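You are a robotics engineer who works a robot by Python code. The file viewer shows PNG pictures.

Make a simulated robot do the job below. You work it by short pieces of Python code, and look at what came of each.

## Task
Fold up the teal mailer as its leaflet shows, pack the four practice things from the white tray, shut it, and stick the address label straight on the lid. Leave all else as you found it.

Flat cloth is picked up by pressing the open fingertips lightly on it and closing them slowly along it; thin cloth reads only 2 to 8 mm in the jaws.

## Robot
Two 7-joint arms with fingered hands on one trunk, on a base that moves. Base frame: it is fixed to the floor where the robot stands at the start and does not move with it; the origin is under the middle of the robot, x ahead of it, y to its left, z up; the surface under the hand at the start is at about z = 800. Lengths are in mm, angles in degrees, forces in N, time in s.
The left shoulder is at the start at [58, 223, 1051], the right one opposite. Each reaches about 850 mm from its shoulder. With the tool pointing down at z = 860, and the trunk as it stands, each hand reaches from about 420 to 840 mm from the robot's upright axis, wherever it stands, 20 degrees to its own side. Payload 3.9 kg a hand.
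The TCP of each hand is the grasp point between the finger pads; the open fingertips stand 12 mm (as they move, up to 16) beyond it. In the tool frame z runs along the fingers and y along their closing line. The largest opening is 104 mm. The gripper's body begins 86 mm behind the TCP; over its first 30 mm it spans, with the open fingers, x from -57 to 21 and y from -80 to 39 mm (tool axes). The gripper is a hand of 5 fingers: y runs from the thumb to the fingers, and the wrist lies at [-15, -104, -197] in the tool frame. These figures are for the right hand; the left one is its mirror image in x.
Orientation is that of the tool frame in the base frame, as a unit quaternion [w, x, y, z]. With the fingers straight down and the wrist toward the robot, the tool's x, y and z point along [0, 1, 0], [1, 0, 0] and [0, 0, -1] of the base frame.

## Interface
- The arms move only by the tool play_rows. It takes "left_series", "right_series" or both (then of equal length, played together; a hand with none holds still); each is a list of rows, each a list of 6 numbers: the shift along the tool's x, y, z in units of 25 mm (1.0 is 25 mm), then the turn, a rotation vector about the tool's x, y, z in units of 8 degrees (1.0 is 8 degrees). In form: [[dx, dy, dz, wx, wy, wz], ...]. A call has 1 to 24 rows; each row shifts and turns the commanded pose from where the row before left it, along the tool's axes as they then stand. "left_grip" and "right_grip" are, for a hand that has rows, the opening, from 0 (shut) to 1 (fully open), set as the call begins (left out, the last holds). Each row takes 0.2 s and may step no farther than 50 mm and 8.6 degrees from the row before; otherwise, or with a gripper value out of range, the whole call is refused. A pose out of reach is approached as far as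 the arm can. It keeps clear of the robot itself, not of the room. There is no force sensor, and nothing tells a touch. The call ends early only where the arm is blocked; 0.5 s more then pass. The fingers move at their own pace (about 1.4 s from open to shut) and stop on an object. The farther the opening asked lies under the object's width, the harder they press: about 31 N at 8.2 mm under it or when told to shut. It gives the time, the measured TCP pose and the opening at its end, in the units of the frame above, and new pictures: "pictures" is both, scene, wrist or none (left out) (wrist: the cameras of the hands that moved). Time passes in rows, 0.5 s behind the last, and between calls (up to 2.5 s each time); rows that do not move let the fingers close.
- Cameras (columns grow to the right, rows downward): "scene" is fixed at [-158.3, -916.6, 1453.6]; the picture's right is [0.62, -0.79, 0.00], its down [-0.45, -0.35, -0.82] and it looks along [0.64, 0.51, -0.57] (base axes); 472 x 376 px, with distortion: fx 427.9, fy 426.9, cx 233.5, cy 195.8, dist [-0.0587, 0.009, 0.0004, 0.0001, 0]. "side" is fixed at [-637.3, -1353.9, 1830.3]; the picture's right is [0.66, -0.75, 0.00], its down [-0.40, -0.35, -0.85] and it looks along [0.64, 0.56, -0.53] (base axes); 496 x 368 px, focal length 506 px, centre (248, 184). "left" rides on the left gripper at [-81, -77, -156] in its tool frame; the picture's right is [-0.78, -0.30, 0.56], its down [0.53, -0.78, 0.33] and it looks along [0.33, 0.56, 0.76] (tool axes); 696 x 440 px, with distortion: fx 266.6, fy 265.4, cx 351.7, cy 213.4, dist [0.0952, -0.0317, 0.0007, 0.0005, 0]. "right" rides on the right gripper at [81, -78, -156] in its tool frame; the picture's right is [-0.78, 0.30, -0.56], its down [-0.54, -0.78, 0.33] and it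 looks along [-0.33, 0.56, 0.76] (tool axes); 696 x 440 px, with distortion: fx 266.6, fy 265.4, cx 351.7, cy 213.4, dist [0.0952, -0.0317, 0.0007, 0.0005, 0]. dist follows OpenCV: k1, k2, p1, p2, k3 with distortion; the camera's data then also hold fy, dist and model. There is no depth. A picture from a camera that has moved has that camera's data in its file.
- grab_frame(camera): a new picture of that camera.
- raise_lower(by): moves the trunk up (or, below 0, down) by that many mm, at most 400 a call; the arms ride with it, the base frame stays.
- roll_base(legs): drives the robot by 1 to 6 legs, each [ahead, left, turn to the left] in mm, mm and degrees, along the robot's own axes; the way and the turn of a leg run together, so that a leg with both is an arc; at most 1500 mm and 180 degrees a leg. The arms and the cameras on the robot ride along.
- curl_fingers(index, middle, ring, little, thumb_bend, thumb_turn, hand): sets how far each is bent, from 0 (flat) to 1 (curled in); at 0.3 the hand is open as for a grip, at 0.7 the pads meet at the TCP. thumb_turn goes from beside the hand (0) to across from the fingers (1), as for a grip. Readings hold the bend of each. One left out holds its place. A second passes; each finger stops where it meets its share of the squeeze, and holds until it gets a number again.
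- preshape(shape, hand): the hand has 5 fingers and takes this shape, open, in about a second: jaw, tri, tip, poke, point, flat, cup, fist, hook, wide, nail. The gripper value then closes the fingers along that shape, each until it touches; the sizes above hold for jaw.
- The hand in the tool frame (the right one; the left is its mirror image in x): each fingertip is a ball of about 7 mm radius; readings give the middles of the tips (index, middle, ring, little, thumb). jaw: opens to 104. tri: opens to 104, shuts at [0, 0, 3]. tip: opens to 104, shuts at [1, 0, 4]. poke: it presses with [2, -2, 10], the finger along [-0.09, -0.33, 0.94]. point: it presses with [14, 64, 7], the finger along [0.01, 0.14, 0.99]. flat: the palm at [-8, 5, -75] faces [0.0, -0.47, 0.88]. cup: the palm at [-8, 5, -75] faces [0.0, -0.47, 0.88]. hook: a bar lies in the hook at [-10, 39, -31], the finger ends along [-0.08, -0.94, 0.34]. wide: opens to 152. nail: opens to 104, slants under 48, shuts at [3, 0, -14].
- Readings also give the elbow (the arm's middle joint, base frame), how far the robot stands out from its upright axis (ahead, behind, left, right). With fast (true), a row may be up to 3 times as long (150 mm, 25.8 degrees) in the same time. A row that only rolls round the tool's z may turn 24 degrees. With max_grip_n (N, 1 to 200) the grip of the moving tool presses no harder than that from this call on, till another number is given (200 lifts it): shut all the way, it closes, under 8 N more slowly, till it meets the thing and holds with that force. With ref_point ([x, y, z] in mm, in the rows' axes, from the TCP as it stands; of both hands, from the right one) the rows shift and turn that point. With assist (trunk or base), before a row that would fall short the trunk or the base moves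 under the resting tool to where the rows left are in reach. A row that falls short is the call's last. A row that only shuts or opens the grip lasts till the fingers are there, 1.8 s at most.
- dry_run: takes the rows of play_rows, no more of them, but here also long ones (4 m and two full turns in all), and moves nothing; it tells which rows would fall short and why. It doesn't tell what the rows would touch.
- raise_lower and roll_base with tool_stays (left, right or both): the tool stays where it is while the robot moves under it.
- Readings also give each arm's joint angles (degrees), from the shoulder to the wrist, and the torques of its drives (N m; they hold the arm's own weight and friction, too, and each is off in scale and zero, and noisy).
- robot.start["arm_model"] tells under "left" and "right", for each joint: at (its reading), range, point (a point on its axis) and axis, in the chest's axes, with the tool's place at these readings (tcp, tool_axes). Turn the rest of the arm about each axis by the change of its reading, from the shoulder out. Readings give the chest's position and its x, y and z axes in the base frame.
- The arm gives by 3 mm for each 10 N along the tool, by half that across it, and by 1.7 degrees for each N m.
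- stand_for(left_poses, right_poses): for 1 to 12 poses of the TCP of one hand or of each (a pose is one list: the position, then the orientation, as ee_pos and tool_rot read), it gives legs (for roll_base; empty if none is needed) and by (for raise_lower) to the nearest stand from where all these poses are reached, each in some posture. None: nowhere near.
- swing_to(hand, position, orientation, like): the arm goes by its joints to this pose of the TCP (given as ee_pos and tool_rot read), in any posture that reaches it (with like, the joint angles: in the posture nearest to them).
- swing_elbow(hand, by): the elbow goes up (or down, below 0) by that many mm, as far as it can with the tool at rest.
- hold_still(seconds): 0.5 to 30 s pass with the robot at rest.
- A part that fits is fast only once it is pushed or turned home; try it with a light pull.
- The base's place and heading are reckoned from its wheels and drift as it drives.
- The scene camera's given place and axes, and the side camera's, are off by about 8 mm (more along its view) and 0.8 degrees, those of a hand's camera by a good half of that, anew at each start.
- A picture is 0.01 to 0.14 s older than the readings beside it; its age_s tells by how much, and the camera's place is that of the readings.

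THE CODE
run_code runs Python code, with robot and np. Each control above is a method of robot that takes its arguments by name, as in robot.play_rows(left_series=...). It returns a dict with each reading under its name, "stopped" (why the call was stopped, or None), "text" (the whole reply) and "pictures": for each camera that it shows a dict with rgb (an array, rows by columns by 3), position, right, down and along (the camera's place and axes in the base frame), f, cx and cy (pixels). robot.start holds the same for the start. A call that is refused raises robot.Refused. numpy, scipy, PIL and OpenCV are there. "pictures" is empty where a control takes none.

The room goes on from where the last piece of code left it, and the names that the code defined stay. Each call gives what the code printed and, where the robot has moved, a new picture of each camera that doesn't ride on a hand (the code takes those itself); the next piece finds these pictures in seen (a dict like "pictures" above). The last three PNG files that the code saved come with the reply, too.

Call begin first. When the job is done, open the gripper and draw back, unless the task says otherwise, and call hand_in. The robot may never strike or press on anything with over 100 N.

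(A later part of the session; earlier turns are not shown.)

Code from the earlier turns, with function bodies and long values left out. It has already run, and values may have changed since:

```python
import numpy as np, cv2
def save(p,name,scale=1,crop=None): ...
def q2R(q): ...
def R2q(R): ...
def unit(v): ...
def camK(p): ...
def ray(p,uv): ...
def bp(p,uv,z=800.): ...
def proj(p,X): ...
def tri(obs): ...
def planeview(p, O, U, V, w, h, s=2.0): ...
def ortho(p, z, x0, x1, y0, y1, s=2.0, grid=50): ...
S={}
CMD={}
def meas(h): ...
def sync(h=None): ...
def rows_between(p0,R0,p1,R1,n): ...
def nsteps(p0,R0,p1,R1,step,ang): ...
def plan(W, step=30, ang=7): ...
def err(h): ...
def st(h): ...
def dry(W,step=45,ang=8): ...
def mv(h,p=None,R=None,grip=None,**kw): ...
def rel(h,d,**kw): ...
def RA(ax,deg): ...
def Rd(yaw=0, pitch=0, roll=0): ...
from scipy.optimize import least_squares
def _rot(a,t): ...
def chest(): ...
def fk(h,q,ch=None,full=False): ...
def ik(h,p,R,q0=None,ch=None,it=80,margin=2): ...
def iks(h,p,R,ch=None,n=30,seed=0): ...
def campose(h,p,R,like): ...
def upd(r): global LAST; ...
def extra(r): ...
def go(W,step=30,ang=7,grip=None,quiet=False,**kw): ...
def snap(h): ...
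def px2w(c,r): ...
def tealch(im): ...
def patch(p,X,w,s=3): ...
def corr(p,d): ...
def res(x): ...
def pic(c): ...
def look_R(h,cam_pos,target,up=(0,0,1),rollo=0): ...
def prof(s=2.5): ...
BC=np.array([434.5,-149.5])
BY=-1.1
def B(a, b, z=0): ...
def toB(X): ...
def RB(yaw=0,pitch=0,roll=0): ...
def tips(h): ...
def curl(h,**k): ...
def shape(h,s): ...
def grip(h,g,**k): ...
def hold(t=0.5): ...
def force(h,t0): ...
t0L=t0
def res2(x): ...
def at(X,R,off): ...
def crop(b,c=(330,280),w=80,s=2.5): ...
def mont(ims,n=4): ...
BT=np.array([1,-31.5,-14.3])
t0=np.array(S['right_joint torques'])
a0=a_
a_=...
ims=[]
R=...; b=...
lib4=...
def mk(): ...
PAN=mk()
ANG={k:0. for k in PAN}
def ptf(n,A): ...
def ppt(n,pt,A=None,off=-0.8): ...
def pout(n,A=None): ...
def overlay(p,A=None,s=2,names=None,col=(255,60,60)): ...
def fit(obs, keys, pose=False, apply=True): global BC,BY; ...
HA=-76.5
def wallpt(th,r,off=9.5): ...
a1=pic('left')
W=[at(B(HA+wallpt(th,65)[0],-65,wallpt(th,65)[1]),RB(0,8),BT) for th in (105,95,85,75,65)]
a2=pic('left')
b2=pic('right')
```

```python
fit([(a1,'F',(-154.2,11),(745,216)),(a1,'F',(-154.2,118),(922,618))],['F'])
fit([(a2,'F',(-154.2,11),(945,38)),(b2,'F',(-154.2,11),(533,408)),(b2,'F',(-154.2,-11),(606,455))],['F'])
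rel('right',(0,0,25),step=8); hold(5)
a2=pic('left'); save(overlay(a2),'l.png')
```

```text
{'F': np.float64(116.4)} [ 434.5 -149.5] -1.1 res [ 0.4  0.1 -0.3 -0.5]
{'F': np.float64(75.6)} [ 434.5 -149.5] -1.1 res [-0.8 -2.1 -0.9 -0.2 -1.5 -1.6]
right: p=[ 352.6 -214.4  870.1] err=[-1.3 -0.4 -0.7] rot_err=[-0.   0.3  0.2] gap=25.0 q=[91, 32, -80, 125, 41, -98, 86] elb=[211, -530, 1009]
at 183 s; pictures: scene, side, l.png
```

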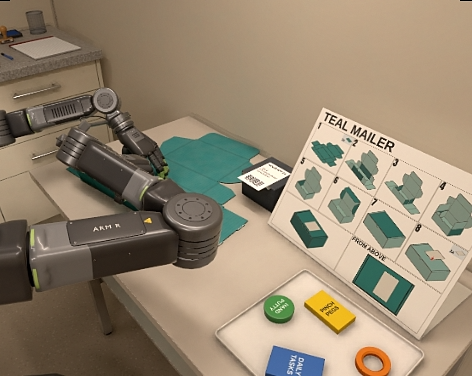

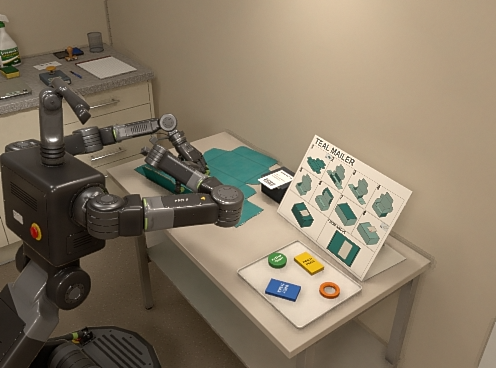

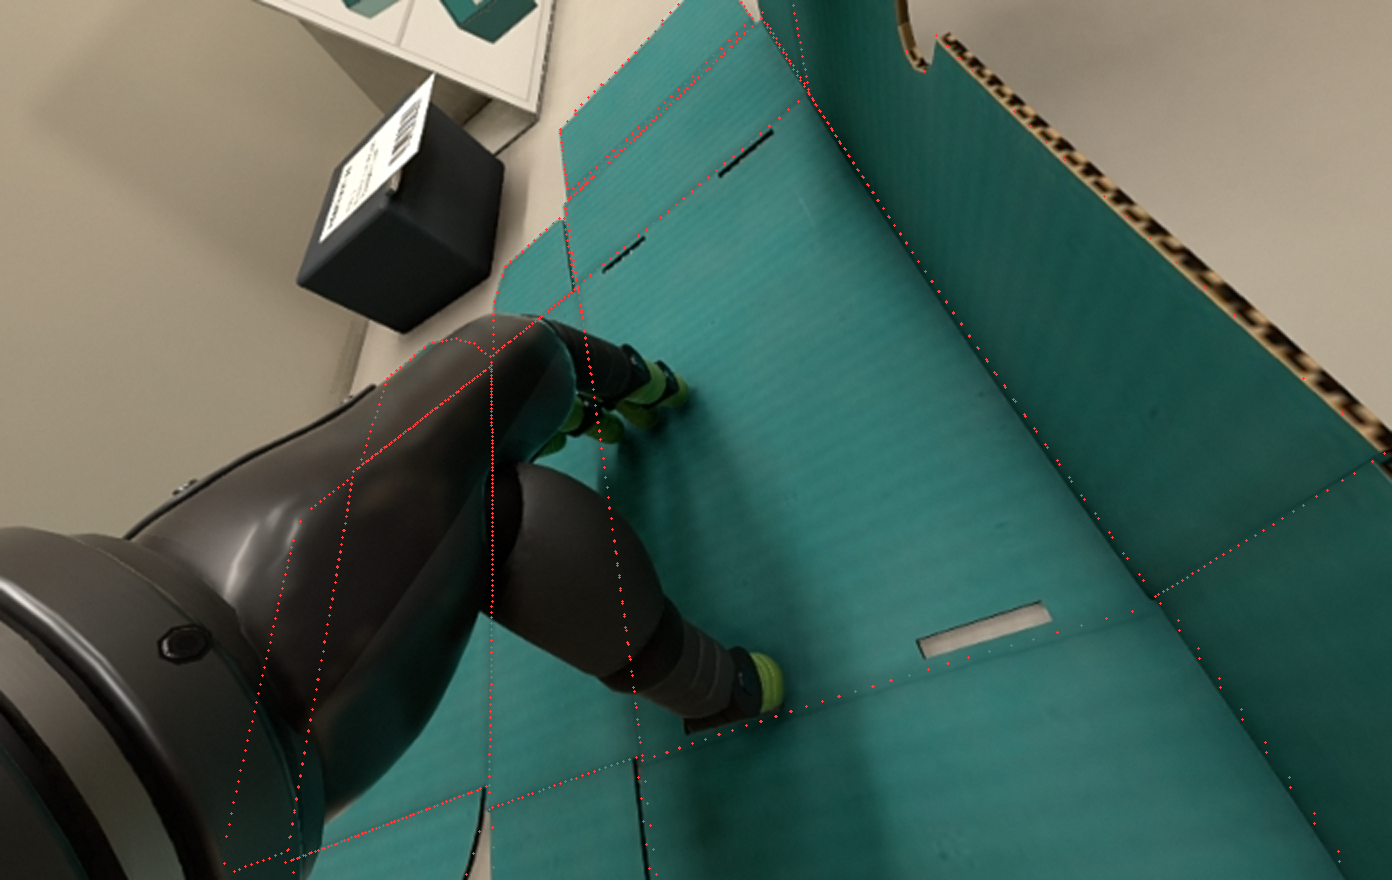

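```python
def fw(th,pt,r=64,b=-65):
    da,z=wallpt(th,r); return at(B(HA+da,b,z),RB(0,pt),BT)
go({'right':[fw(62,8),fw(75,8),fw(90,8),fw(105,8),fw(117,8),fw(125,8),fw(133,8)]},step=5); print(force('right',t0))
hold(1); a1=pic('left'); ANG['F']=133; save(overlay(a1),'l0.png')
go({'right':[fw(th,8) for th in (120,105,90,78)]},step=5); rel('right',(0,0,25),step=8); hold(1)
ANG['F']=90; a2=pic('left'); b2=pic('right'); save(overlay(a2),'l.png'); save(overlay(b2),'r.png')
```

```text
right: p=[ 425.9 -216.4  845.2] err=[-0.7 -1.   1. ] rot_err=[0.1 0.4 0. ] gap=26.3 q=[89, 31, -82, 110, 39, -87, 78] elb=[216, -520, 1000]
[-6.1  0.3 -0.8]
right: p=[ 367.7 -213.3  853.6] err=[0.4 0.9 2.1] rot_err=[-0.   0.1  0. ] gap=25.4 q=[89, 32, -82, 122, 39, -95, 85] elb=[211, -524, 1002]
right: p=[ 367.6 -214.4  876.9] err=[ 0.3 -0.2  0.4] rot_err=[-0.   0.1  0. ] gap=24.7 q=[92, 32, -80, 122, 42, -96, 84] elb=[212, -529, 1017]
at 199 s; pictures: scene, side, l0.png, l.png, r.png
```

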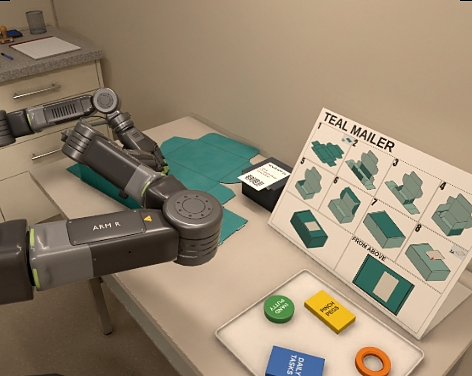

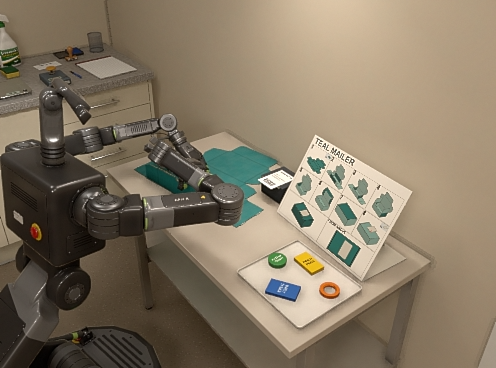

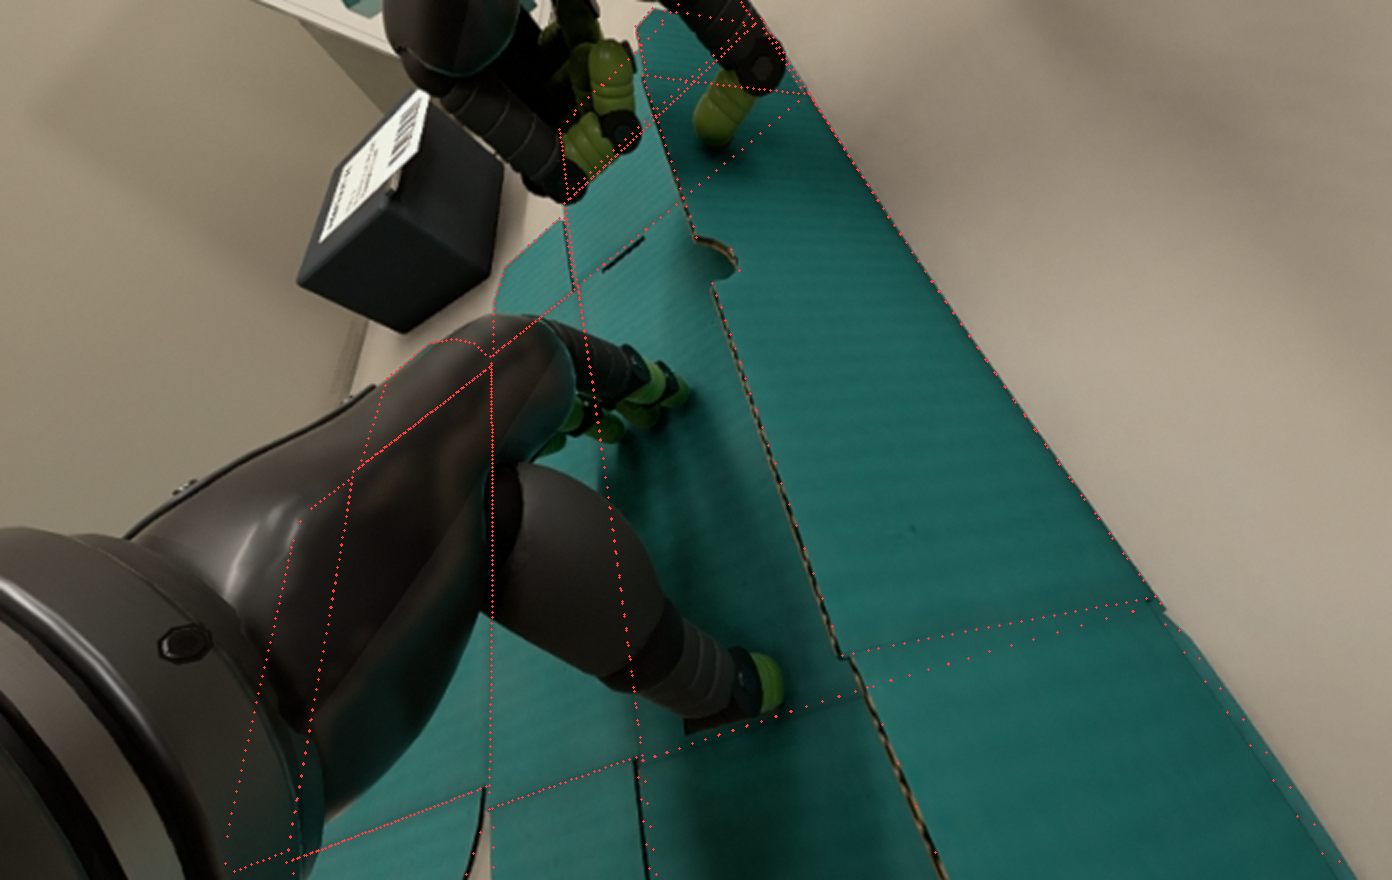

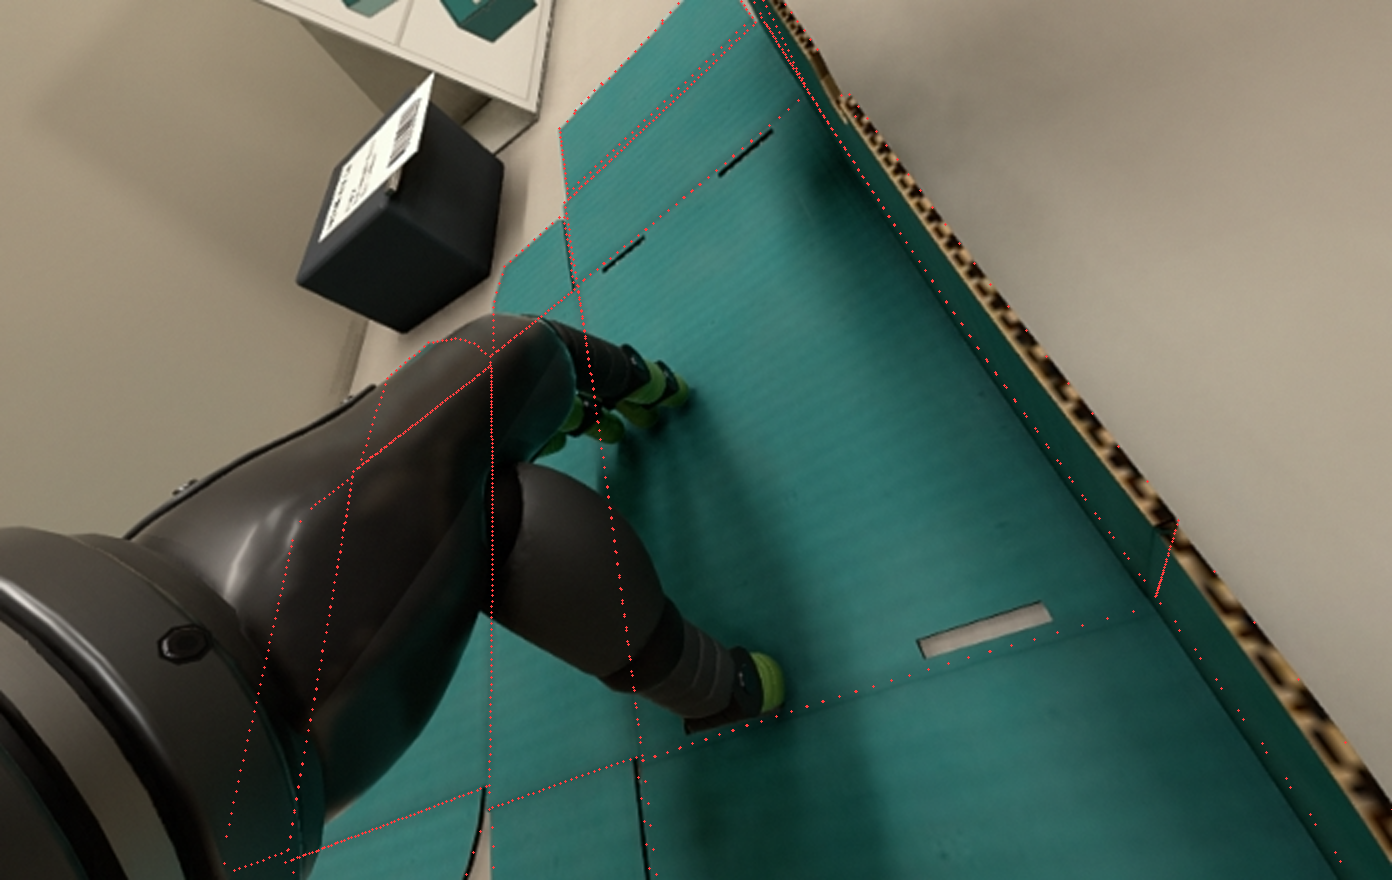

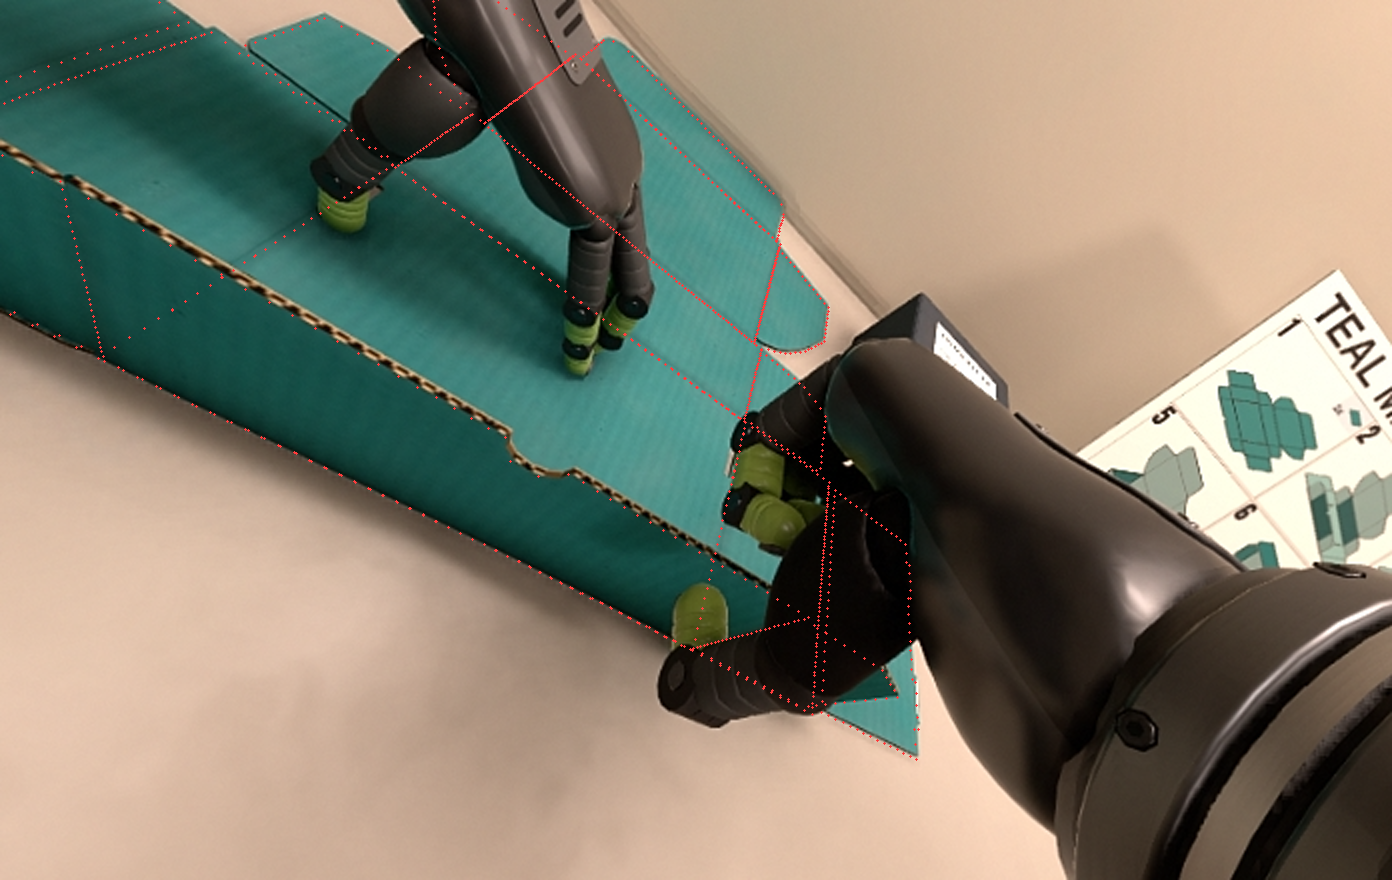

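```python
ANG['F']=90
AX=np.array([0,0.727,0.687]); BK=np.array([0,0.687,-0.727])   # hand's long axis and back-of-hand normal, tool frame
def Rpad(axis,palm):
    axis=unit(axis); back=-np.array(palm,float); back=unit(back-axis*(axis@back))
    W=np.array([axis,back,np.cross(axis,back)]).T; T=np.array([unit(AX),unit(BK),np.cross(unit(AX),unit(BK))]).T
    return W@T.T
def Bv(v): return RA([0,0,1],BY)@np.array(v,float)
MT=np.array([11,88,-6.])
def kpose(th,r=85,b=80,off=9,lean=0):
    t=np.radians(th); u=np.array([np.cos(t),0,np.sin(t)]); n=np.array([-np.sin(t),0,np.cos(t)])
    X=np.array([76.3,b,-0.8])+r*u-off*n
    R=Rpad(Bv(np.array([0,-1,0])+np.tan(np.radians(lean))*n),Bv(n))
    return at(B(*X),R,MT)
cp,cR=chest(); base=np.array(S['robot x, y, heading'])
def chest_at(x,y,hd,dz=0):
    Rz=RA([0,0,1],hd-base[2]); return Rz@(cp-[base[0],base[1],0])+[x,y,dz],Rz@cR
for bx in [(-133,-147,0),(-40,-80,0),(-60,-100,-12),(-30,-30,-12)]:
    ch=chest_at(*bx); print(bx)
    sols=iks('left',*kpose(15),ch=ch,n=15)
    for mg,q,el in sols[:3]:
        qq=q; out=[]
        for th in (45,90,135): qq,e=ik('left',*kpose(th),qq,ch); out.append(round(e,1))
        print('  L',round(mg),q.round(),el.round(),out,qq.round())
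    print('  R',[ (lambda r:(r[0].round().tolist(),round(r[1],1)))(ik('right',B(-76,50,z),RB(0,0),None,ch)) for z in (50,120)])
```

```text
(-133, -147, 0)
  R [([91.0, 11.0, -81.0, 105.0, 46.0, -99.0, 88.0], 0.0), ([98.0, 10.0, -76.0, 104.0, 54.0, -104.0, 85.0], 0.0)]
(-40, -80, 0)
  L 5 [  73.    5.   -6.    7.  -76.  101. -123.] [321. 174. 923.] [0.1, 0.0, 159.3] [  23.   -4.   11.   94.  -94.  113. -170.]
  L 5 [  74.    3.   19.    7. -101.  102. -123.] [321. 174. 923.] [0.1, 0.0, 158.3] [  22.   10.   -3.   94.  -81.   98. -170.]
  L 5 [  75.    7.  -49.    7.  -33.   98. -124.] [321. 174. 923.] [0.1, 0.1, 158.3] [  22.   10.   -3.   94.  -81.   98. -170.]
  R [([89.0, 21.0, -80.0, 131.0, 48.0, -110.0, 99.0], 0.0), ([98.0, 20.0, -73.0, 129.0, 61.0, -113.0, 99.0], 0.2)]
(-60, -100, -12)
  L 28 [  66.   34.  -61.   35.  -12.   87. -123.] [314. 227. 903.] [0.0, 0.0, 98.0] [  25.   21.   11.  103.  -80.   98. -170.]
  L 25 [  61.   31.  -40.   35.  -30.   90. -118.] [307. 214. 883.] [0.0, 0.0, 98.0] [  25.   21.   11.  103.  -80.   98. -170.]
  L 16 [ 57.  20.  -1.  35. 113. -99.  70.] [302. 172. 856.] [0.0, 0.1, 0.0] [ 29.  20.  11.  90. 103. -99. -22.]
  R [([90.0, 6.0, -83.0, 115.0, 47.0, -102.0, 90.0], 0.1), ([98.0, 5.0, -75.0, 114.0, 56.0, -106.0, 88.0], 0.2)]
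(-30, -30, -12)
  L 44 [  63.   37.  -65.   54.   -9.   71. -125.] [332. 310. 894.] [0.0, 0.0, 100.5] [  18.   20.    1.  109.  -85.   86. -170.]
  L 41 [  55.   31.  -41.   54.  -30.   74. -115.] [315. 291. 857.] [0.0, 0.2, 120.8] [  18.    4.   13.  108.  -94.  103. -170.]
  L 32 [  80.   38. -103.   54.   23.   73. -140.] [360. 310. 954.] [0.0, 0.0, 100.5] [  18.   21.    1.  109.  -85.   85. -170.]
  R [([90.0, 19.0, -81.0, 129.0, 48.0, -103.0, 90.0], 0.0), ([97.0, 18.0, -73.0, 127.0, 60.0, -107.0, 89.0], 0.0)]
at 199 s; pictures: none, as the robot has not moved
```

```python
sc=pic('scene'); sd=pic('side')
print('cabinet corner',tri([(sc,(103,54)),(sd,(152,75))]))
mv('right',(330,-330,980),RB(10,0))
mv('left',B(25,55,10),step=3); print(force('left',t0L))
a0=pic('left'); P0=meas('left')[0]
rel('left',(-10,50,0),step=6); print(force('left',t0L))
a1=pic('left'); save(np.hstack([a0['rgb'],a1['rgb']]),'l.png')
```

```text
cabinet corner (array([1031.4,  797.8,  856.1]), [5.091553372415366, 5.091553372415501])
right: p=[ 328.7 -329.5  981.2] err=[-1.3  0.5  1.2] rot_err=[-0.2 -0.  -0.1] gap=24.7 q=[101, 54, -64, 125, 73, -93, 58] elb=[135, -625, 1064]
left: p=[462.4 -96.3 813.7] err=[ 1.8 -1.3  2.2] rot_err=[-0.6 -0.1 -0. ] gap=102.0 q=[83, 23, -66, 67, 97, -73, -49] elb=[224, 187, 971]
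[ 0.7 -0.6  4.1]
left: p=[452.6 -47.5 813.8] err=[ 2.  -2.5  2.3] rot_err=[-0.5 -0.  -0. ] gap=99.0 q=[81, 30, -64, 72, 98, -75, -51] elb=[207, 223, 965]
[ 1.4 -3.6  1.9]
at 207 s; pictures: scene, side, l.png
```

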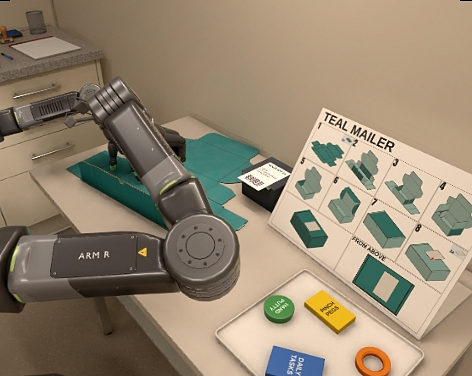

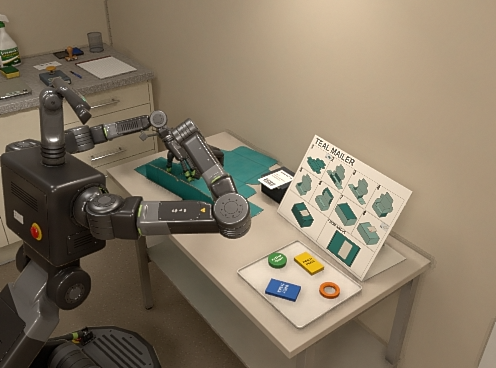

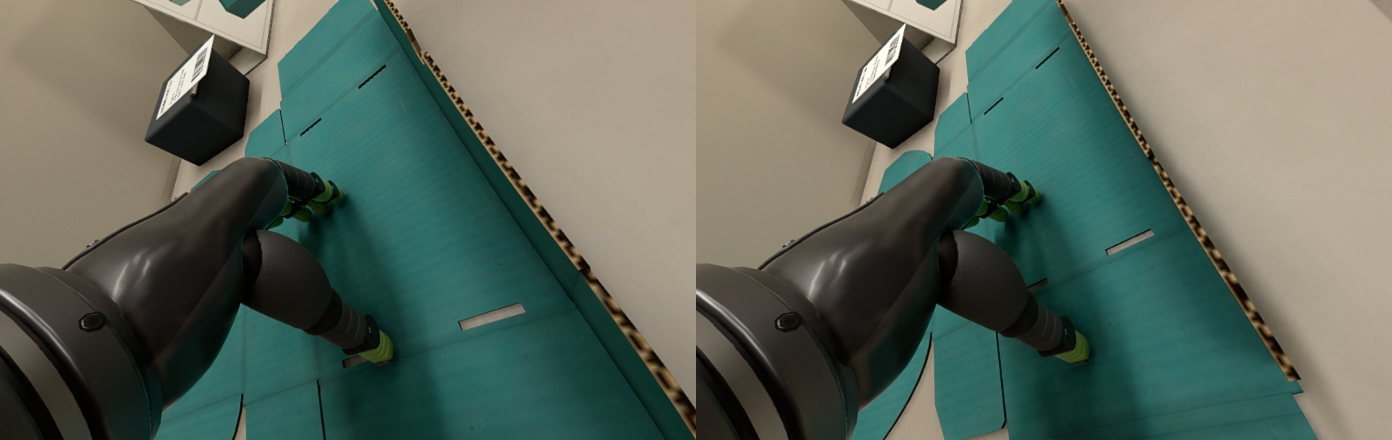

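```python
rel('left',(0,0,120),step=15)
mv('left',(440,80,1000),RB(-60,0))
shape('right','jaw'); grip('right',0.5,max_grip_n=15)
mv('right',B(-76.5,-40,130),RB(0,0))
b=pic('right'); a=pic('left'); save(overlay(b),'r.png'); save(overlay(a),'l.png'); print(S['right_fingertips'])
```

```text
left: p=[453.8 -45.5 930.6] err=[ 3.2 -0.5 -0.9] rot_err=[-0.   0.2 -0.1] gap=103.8 q=[93, 28, -61, 70, 102, -86, -45] elb=[223, 217, 1024]
left: p=[ 441.5   78.7 1000.9] err=[ 1.5 -1.3  0.9] rot_err=[-0.1  0.1 -0.1] gap=103.8 q=[98, 46, -58, 80, 100, -86, -26] elb=[166, 298, 1052]
right: p=[ 356.8 -187.2  931.1] err=[-0.4  0.8 -0.4] rot_err=[0.  0.3 0.1] gap=51.3 q=[101, 26, -76, 115, 60, -101, 83] elb=[226, -496, 1059]
[[5.9, 32.3, 4.1], [-10.4, 33.1, 4.6], [-28.1, 33.7, 0.2], [-41.7, 35.1, -11.8], [-0.1, -34.9, 3.3]]
at 217 s; pictures: scene, side, r.png, l.png
```

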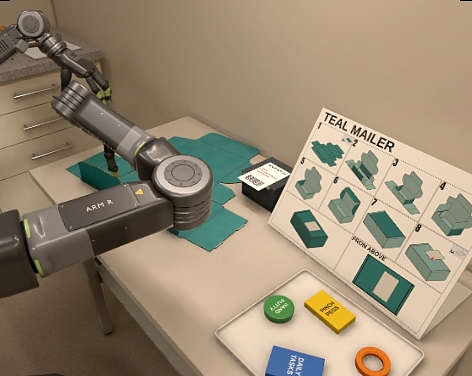

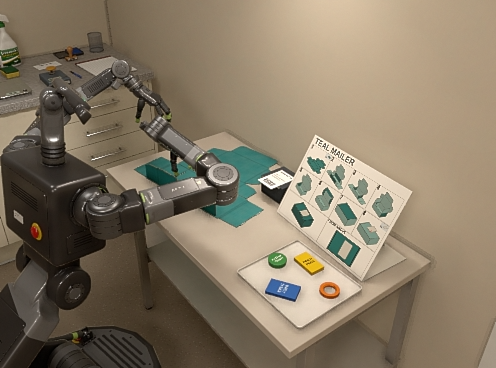

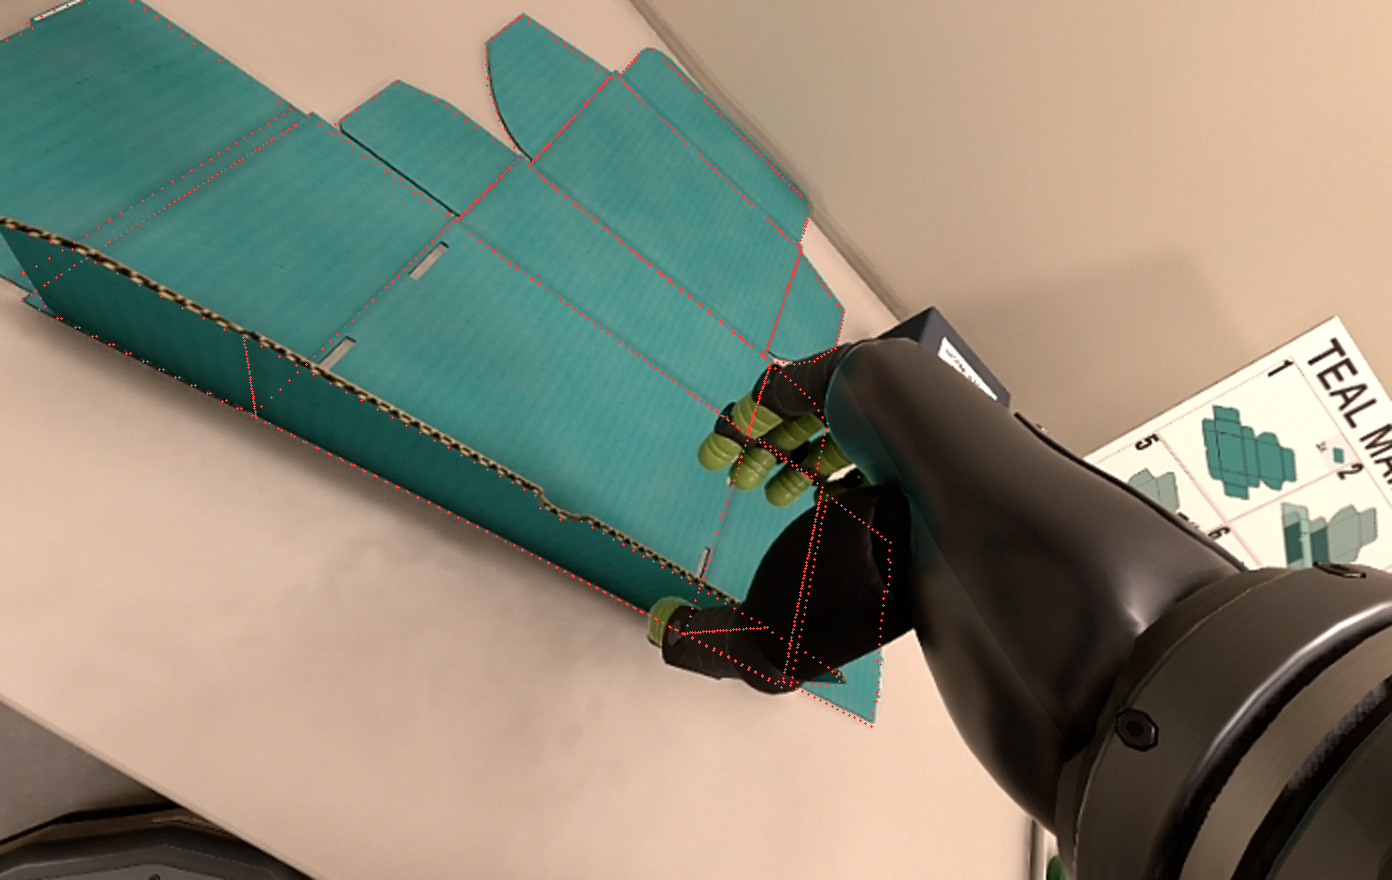

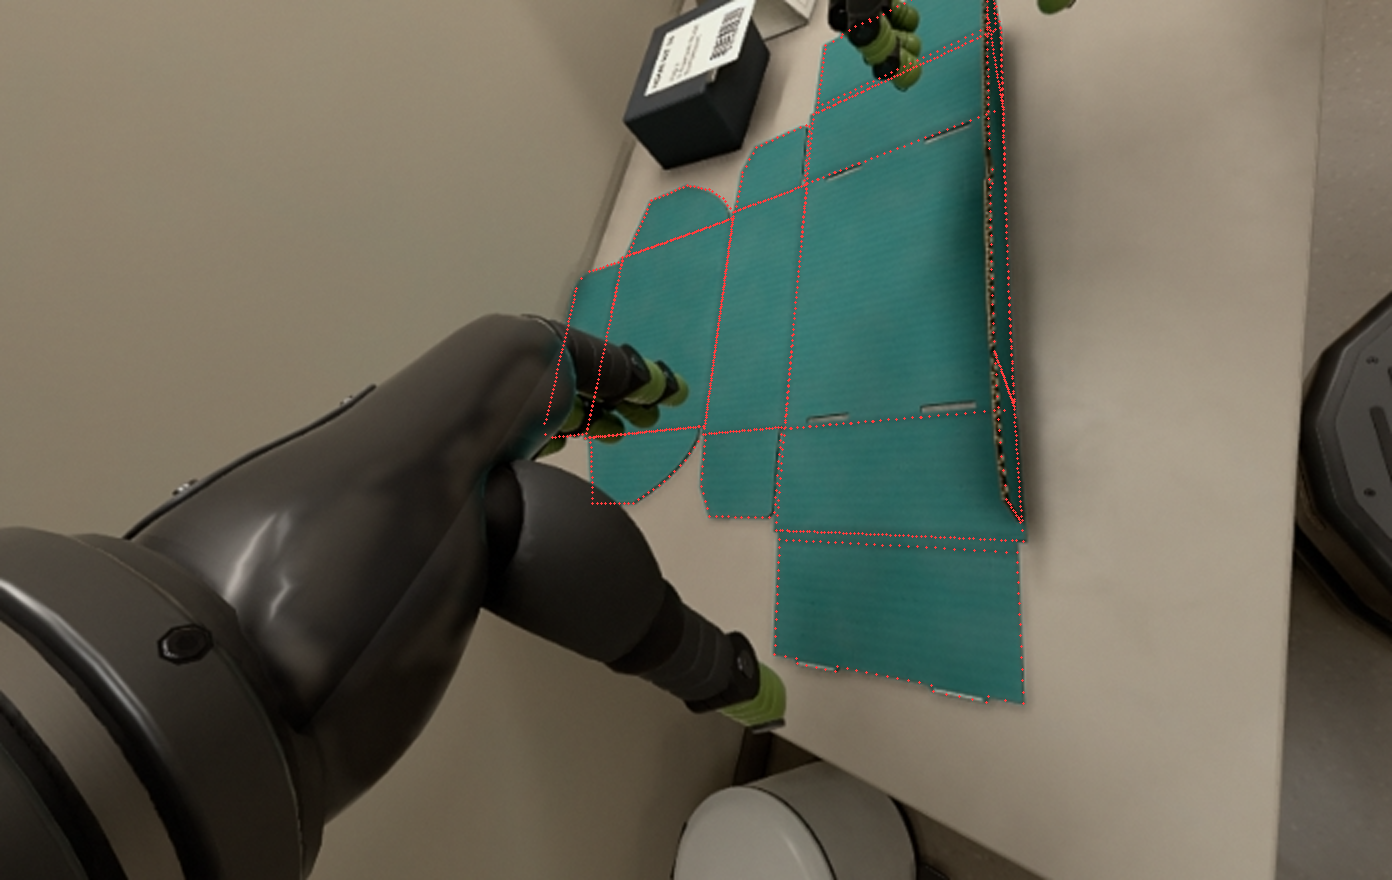

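```python
def roll(legs,**k):
    r=upd(robot.roll_base(legs=legs,**k)); print('roll',r['stopped'],extra(r),S['robot x, y, heading']); sync()
roll([[10,125,0]])
mv('left',(450,230,1020),RB(-60,0))
mv('right',B(-76.5,-30,120),RB(0,0))
mv('right',B(-76.5,-30,45),RB(0,0),step=12)
grip('right',0.0,max_grip_n=15); hold(0.5); st('right'); print(S['right_fingertips'])
a=pic('left'); save(overlay(a),'l0.png')
rel('right',(-25,160,1),step=8)
BC=BC+[-25,160]
b=pic('right'); a=pic('left'); save(overlay(b),'r.png'); save(overlay(a),'l.png')
```

```text
roll None {} [-123.0, -24.4, -0.0]
left: p=[ 451.2  230.5 1018.9] err=[ 1.2  0.5 -1.1] rot_err=[-0.1  0.1 -0.2] gap=103.8 q=[100, 47, -57, 77, 101, -90, -28] elb=[172, 429, 1059]
right: p=[ 357.  -177.8  920.9] err=[-0.4  0.2 -0.6] rot_err=[0.1 0.4 0.3] gap=51.3 q=[97, 48, -73, 125, 62, -94, 73] elb=[172, -478, 1046]
right: p=[ 358.1 -178.8  846.7] err=[ 0.7 -0.8  0.2] rot_err=[0.1 0.4 0.3] gap=51.3 q=[88, 49, -78, 127, 50, -88, 76] elb=[162, -479, 1010]
right: p=[ 358.  -178.9  846.6] err=[ 0.6 -0.9  0.1] rot_err=[0.2 0.3 0.4] gap=0.0 q=[88, 49, -78, 127, 50, -88, 76] elb=[162, -479, 1010]
[[6.0, 6.2, 3.9], [-9.6, 5.9, 3.1], [-26.2, 5.0, -0.7], [-42.8, 2.7, -12.1], [0.8, -7.3, 2.5]]
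right: p=[333.7 -19.3 845.8] err=[ 1.3 -1.3 -1.7] rot_err=[ 0.1  0.4 -0. ] gap=0.0 q=[90, 19, -82, 118, 47, -102, 92] elb=[247, -331, 1001]
at 231 s; pictures: scene, side, l0.png, r.png, l.png
```

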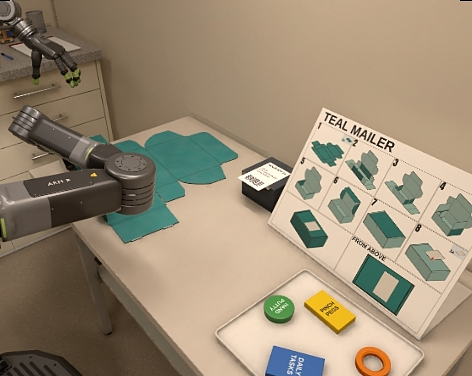

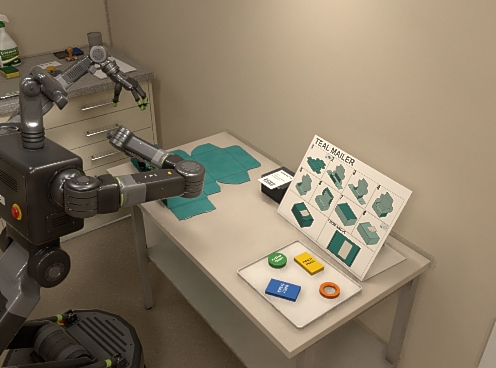

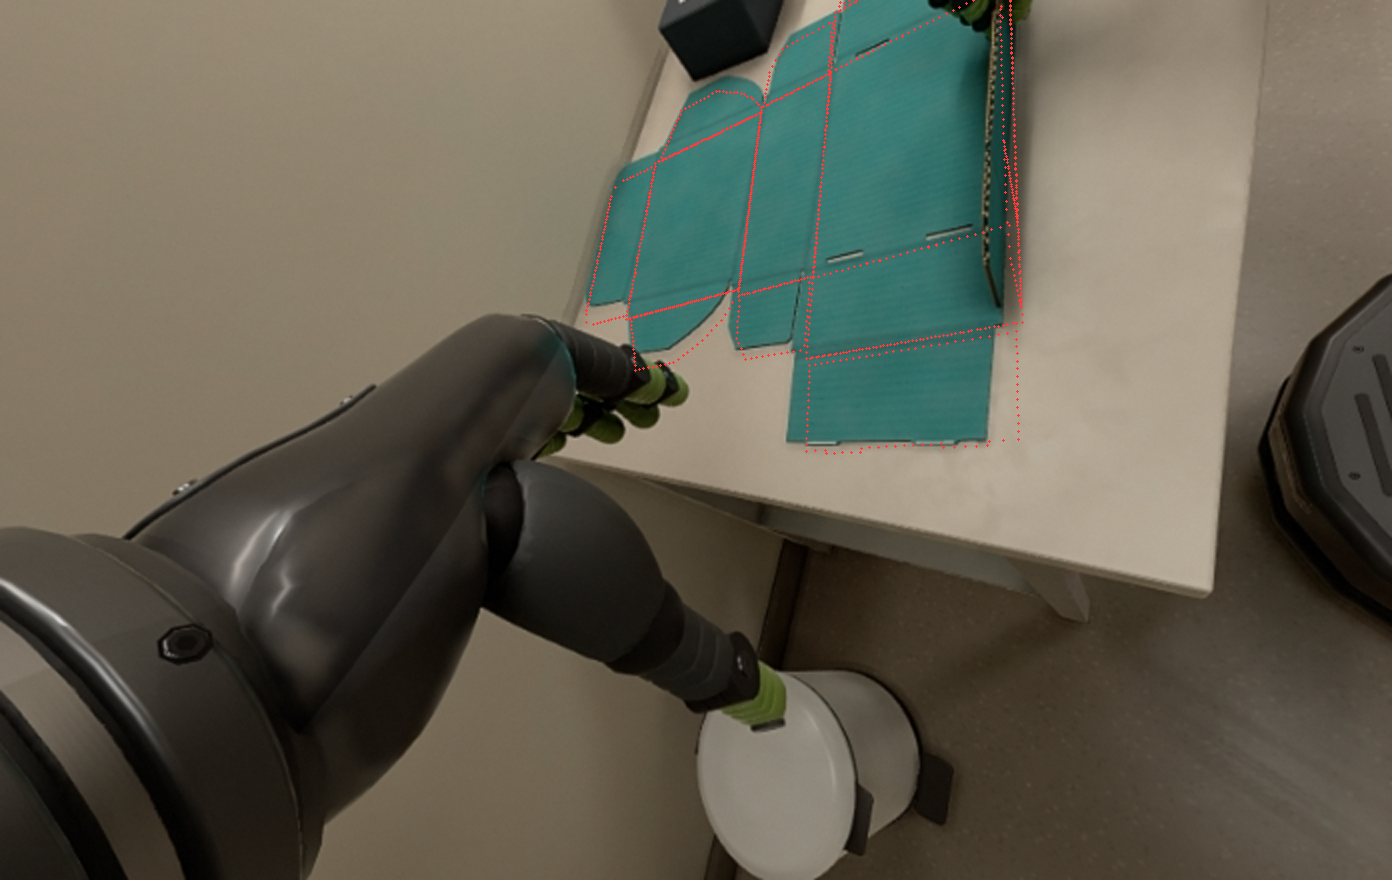

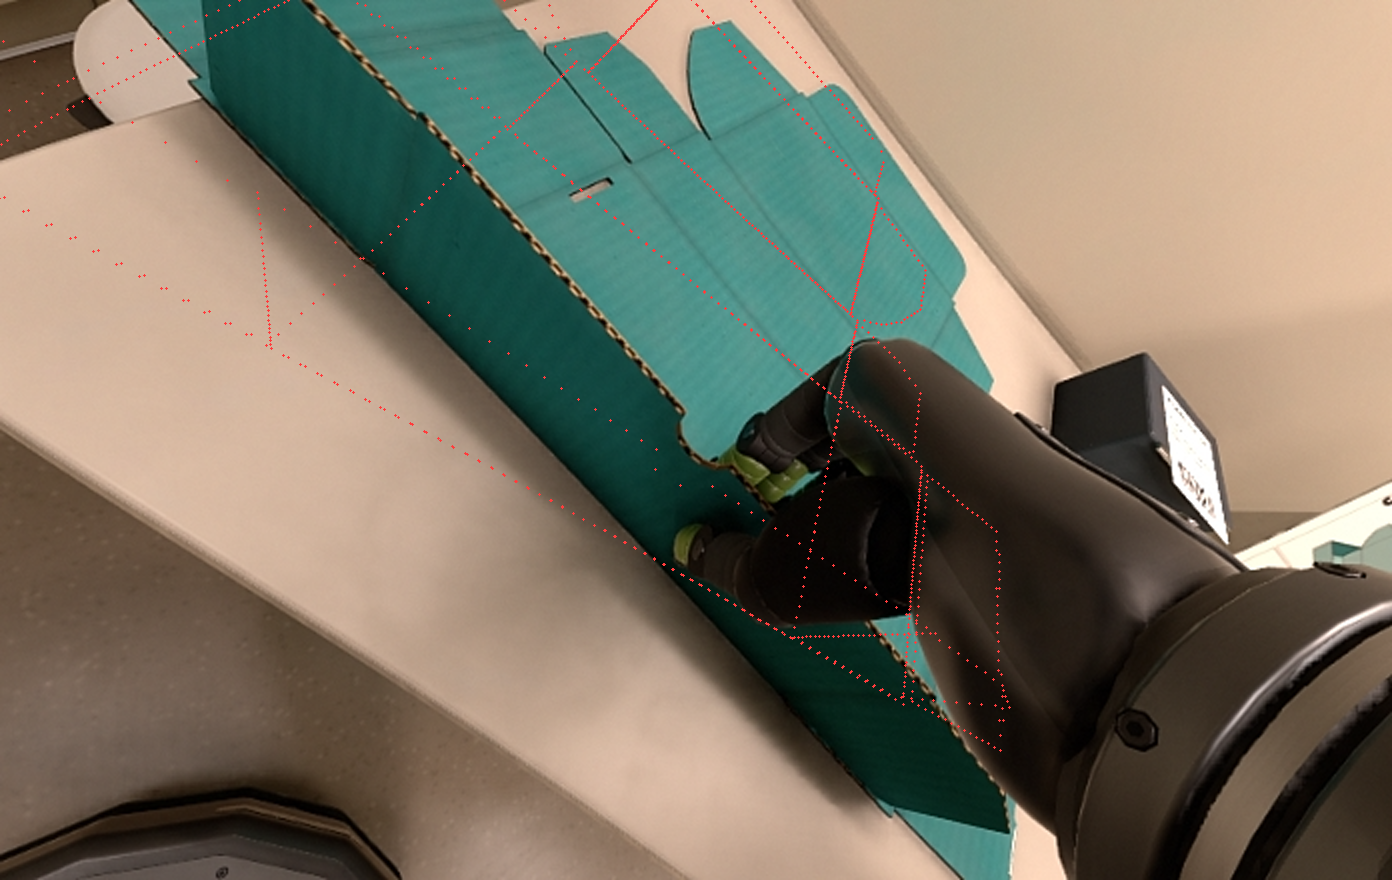

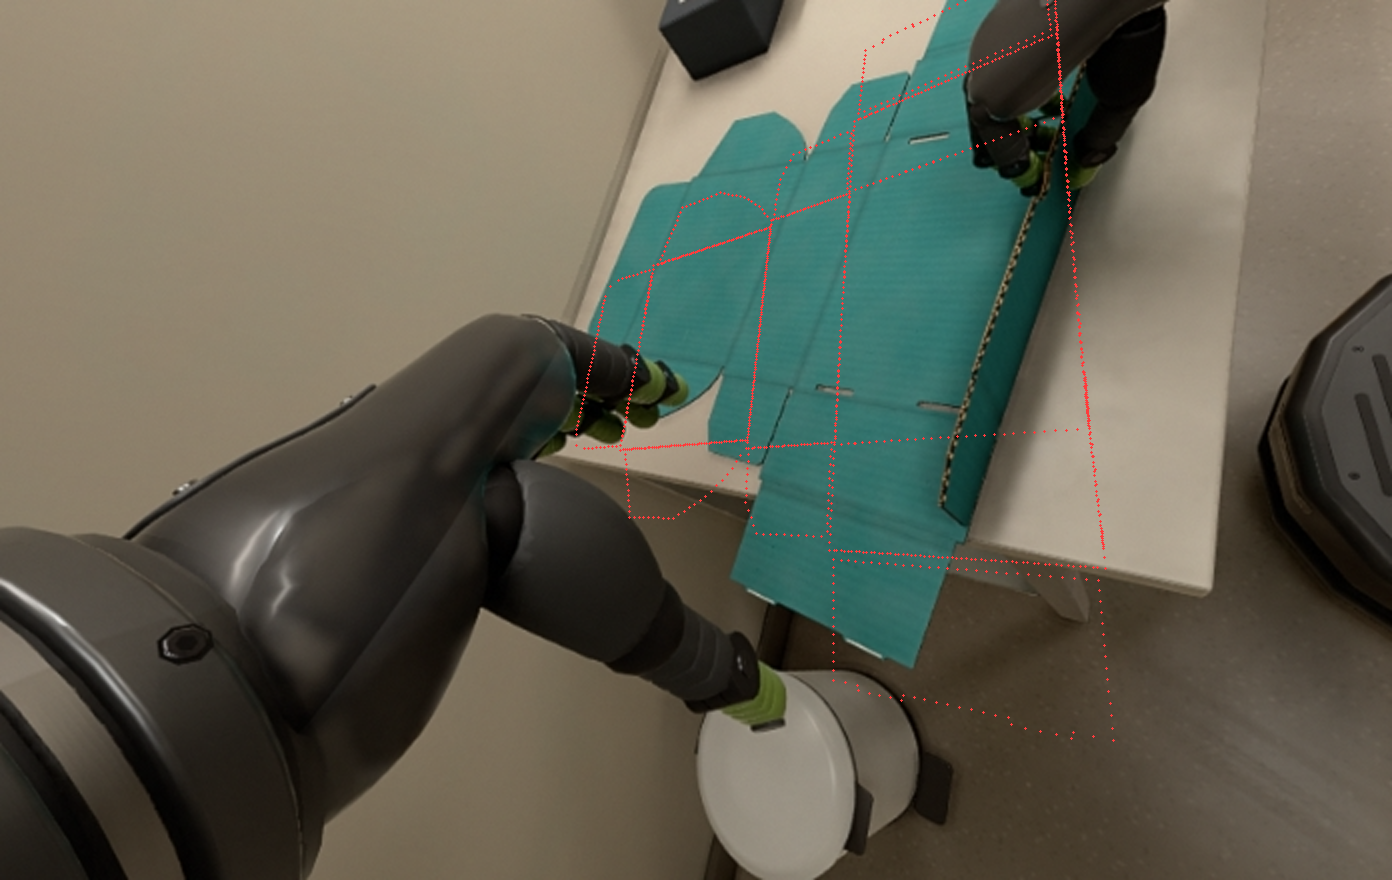

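```python
fit([(a,'base',(41,114.4),(835,389)),(a,'base',(41,-114.4),(928,138)),(a,'IL',(70.6,282),(731,577)),(a,'IL',(-70.6,282),(913,667)),(a,'DR',(273.6,-179),(735,120))],[],pose=True)
TC=bp(a,np.array([[1212,590],[560,455],[1262,50]])/2-0.25,799.8); print('table',TC)
mv('right',CMD['right'][0]+[0,0,0],RB(0,0)@np.eye(3) if False else Rd(30,0),step=8,ang=2)
b=pic('right'); a=pic('left'); save(b,'r.png',2); save(a,'l.png',2); print(S['right_fingertips'])
```

```text
{} [415.1 -14. ] -18.05 res [-0.4  0.   0.  -0.  -0.1  0.   0.2  0.   0.1 -0.1]
table [[ 297.6  219.2  799.8]
 [ 804.3  114.1  799.8]
 [ 232.2 -102.9  799.8]]
right: p=[334.3 -19.8 845.7] err=[ 1.9 -1.8 -1.8] rot_err=[ 0.2  0.1 -0.4] gap=0.0 q=[90, 29, -81, 120, 53, -79, 62] elb=[231, -384, 1004]
[[3.7, 5.9, 5.0], [-10.8, 5.2, 3.2], [-27.3, 3.8, -1.2], [-41.8, 4.6, -13.6], [-0.8, -6.9, 3.0]]
at 234 s; pictures: scene, side, r.png, l.png
```

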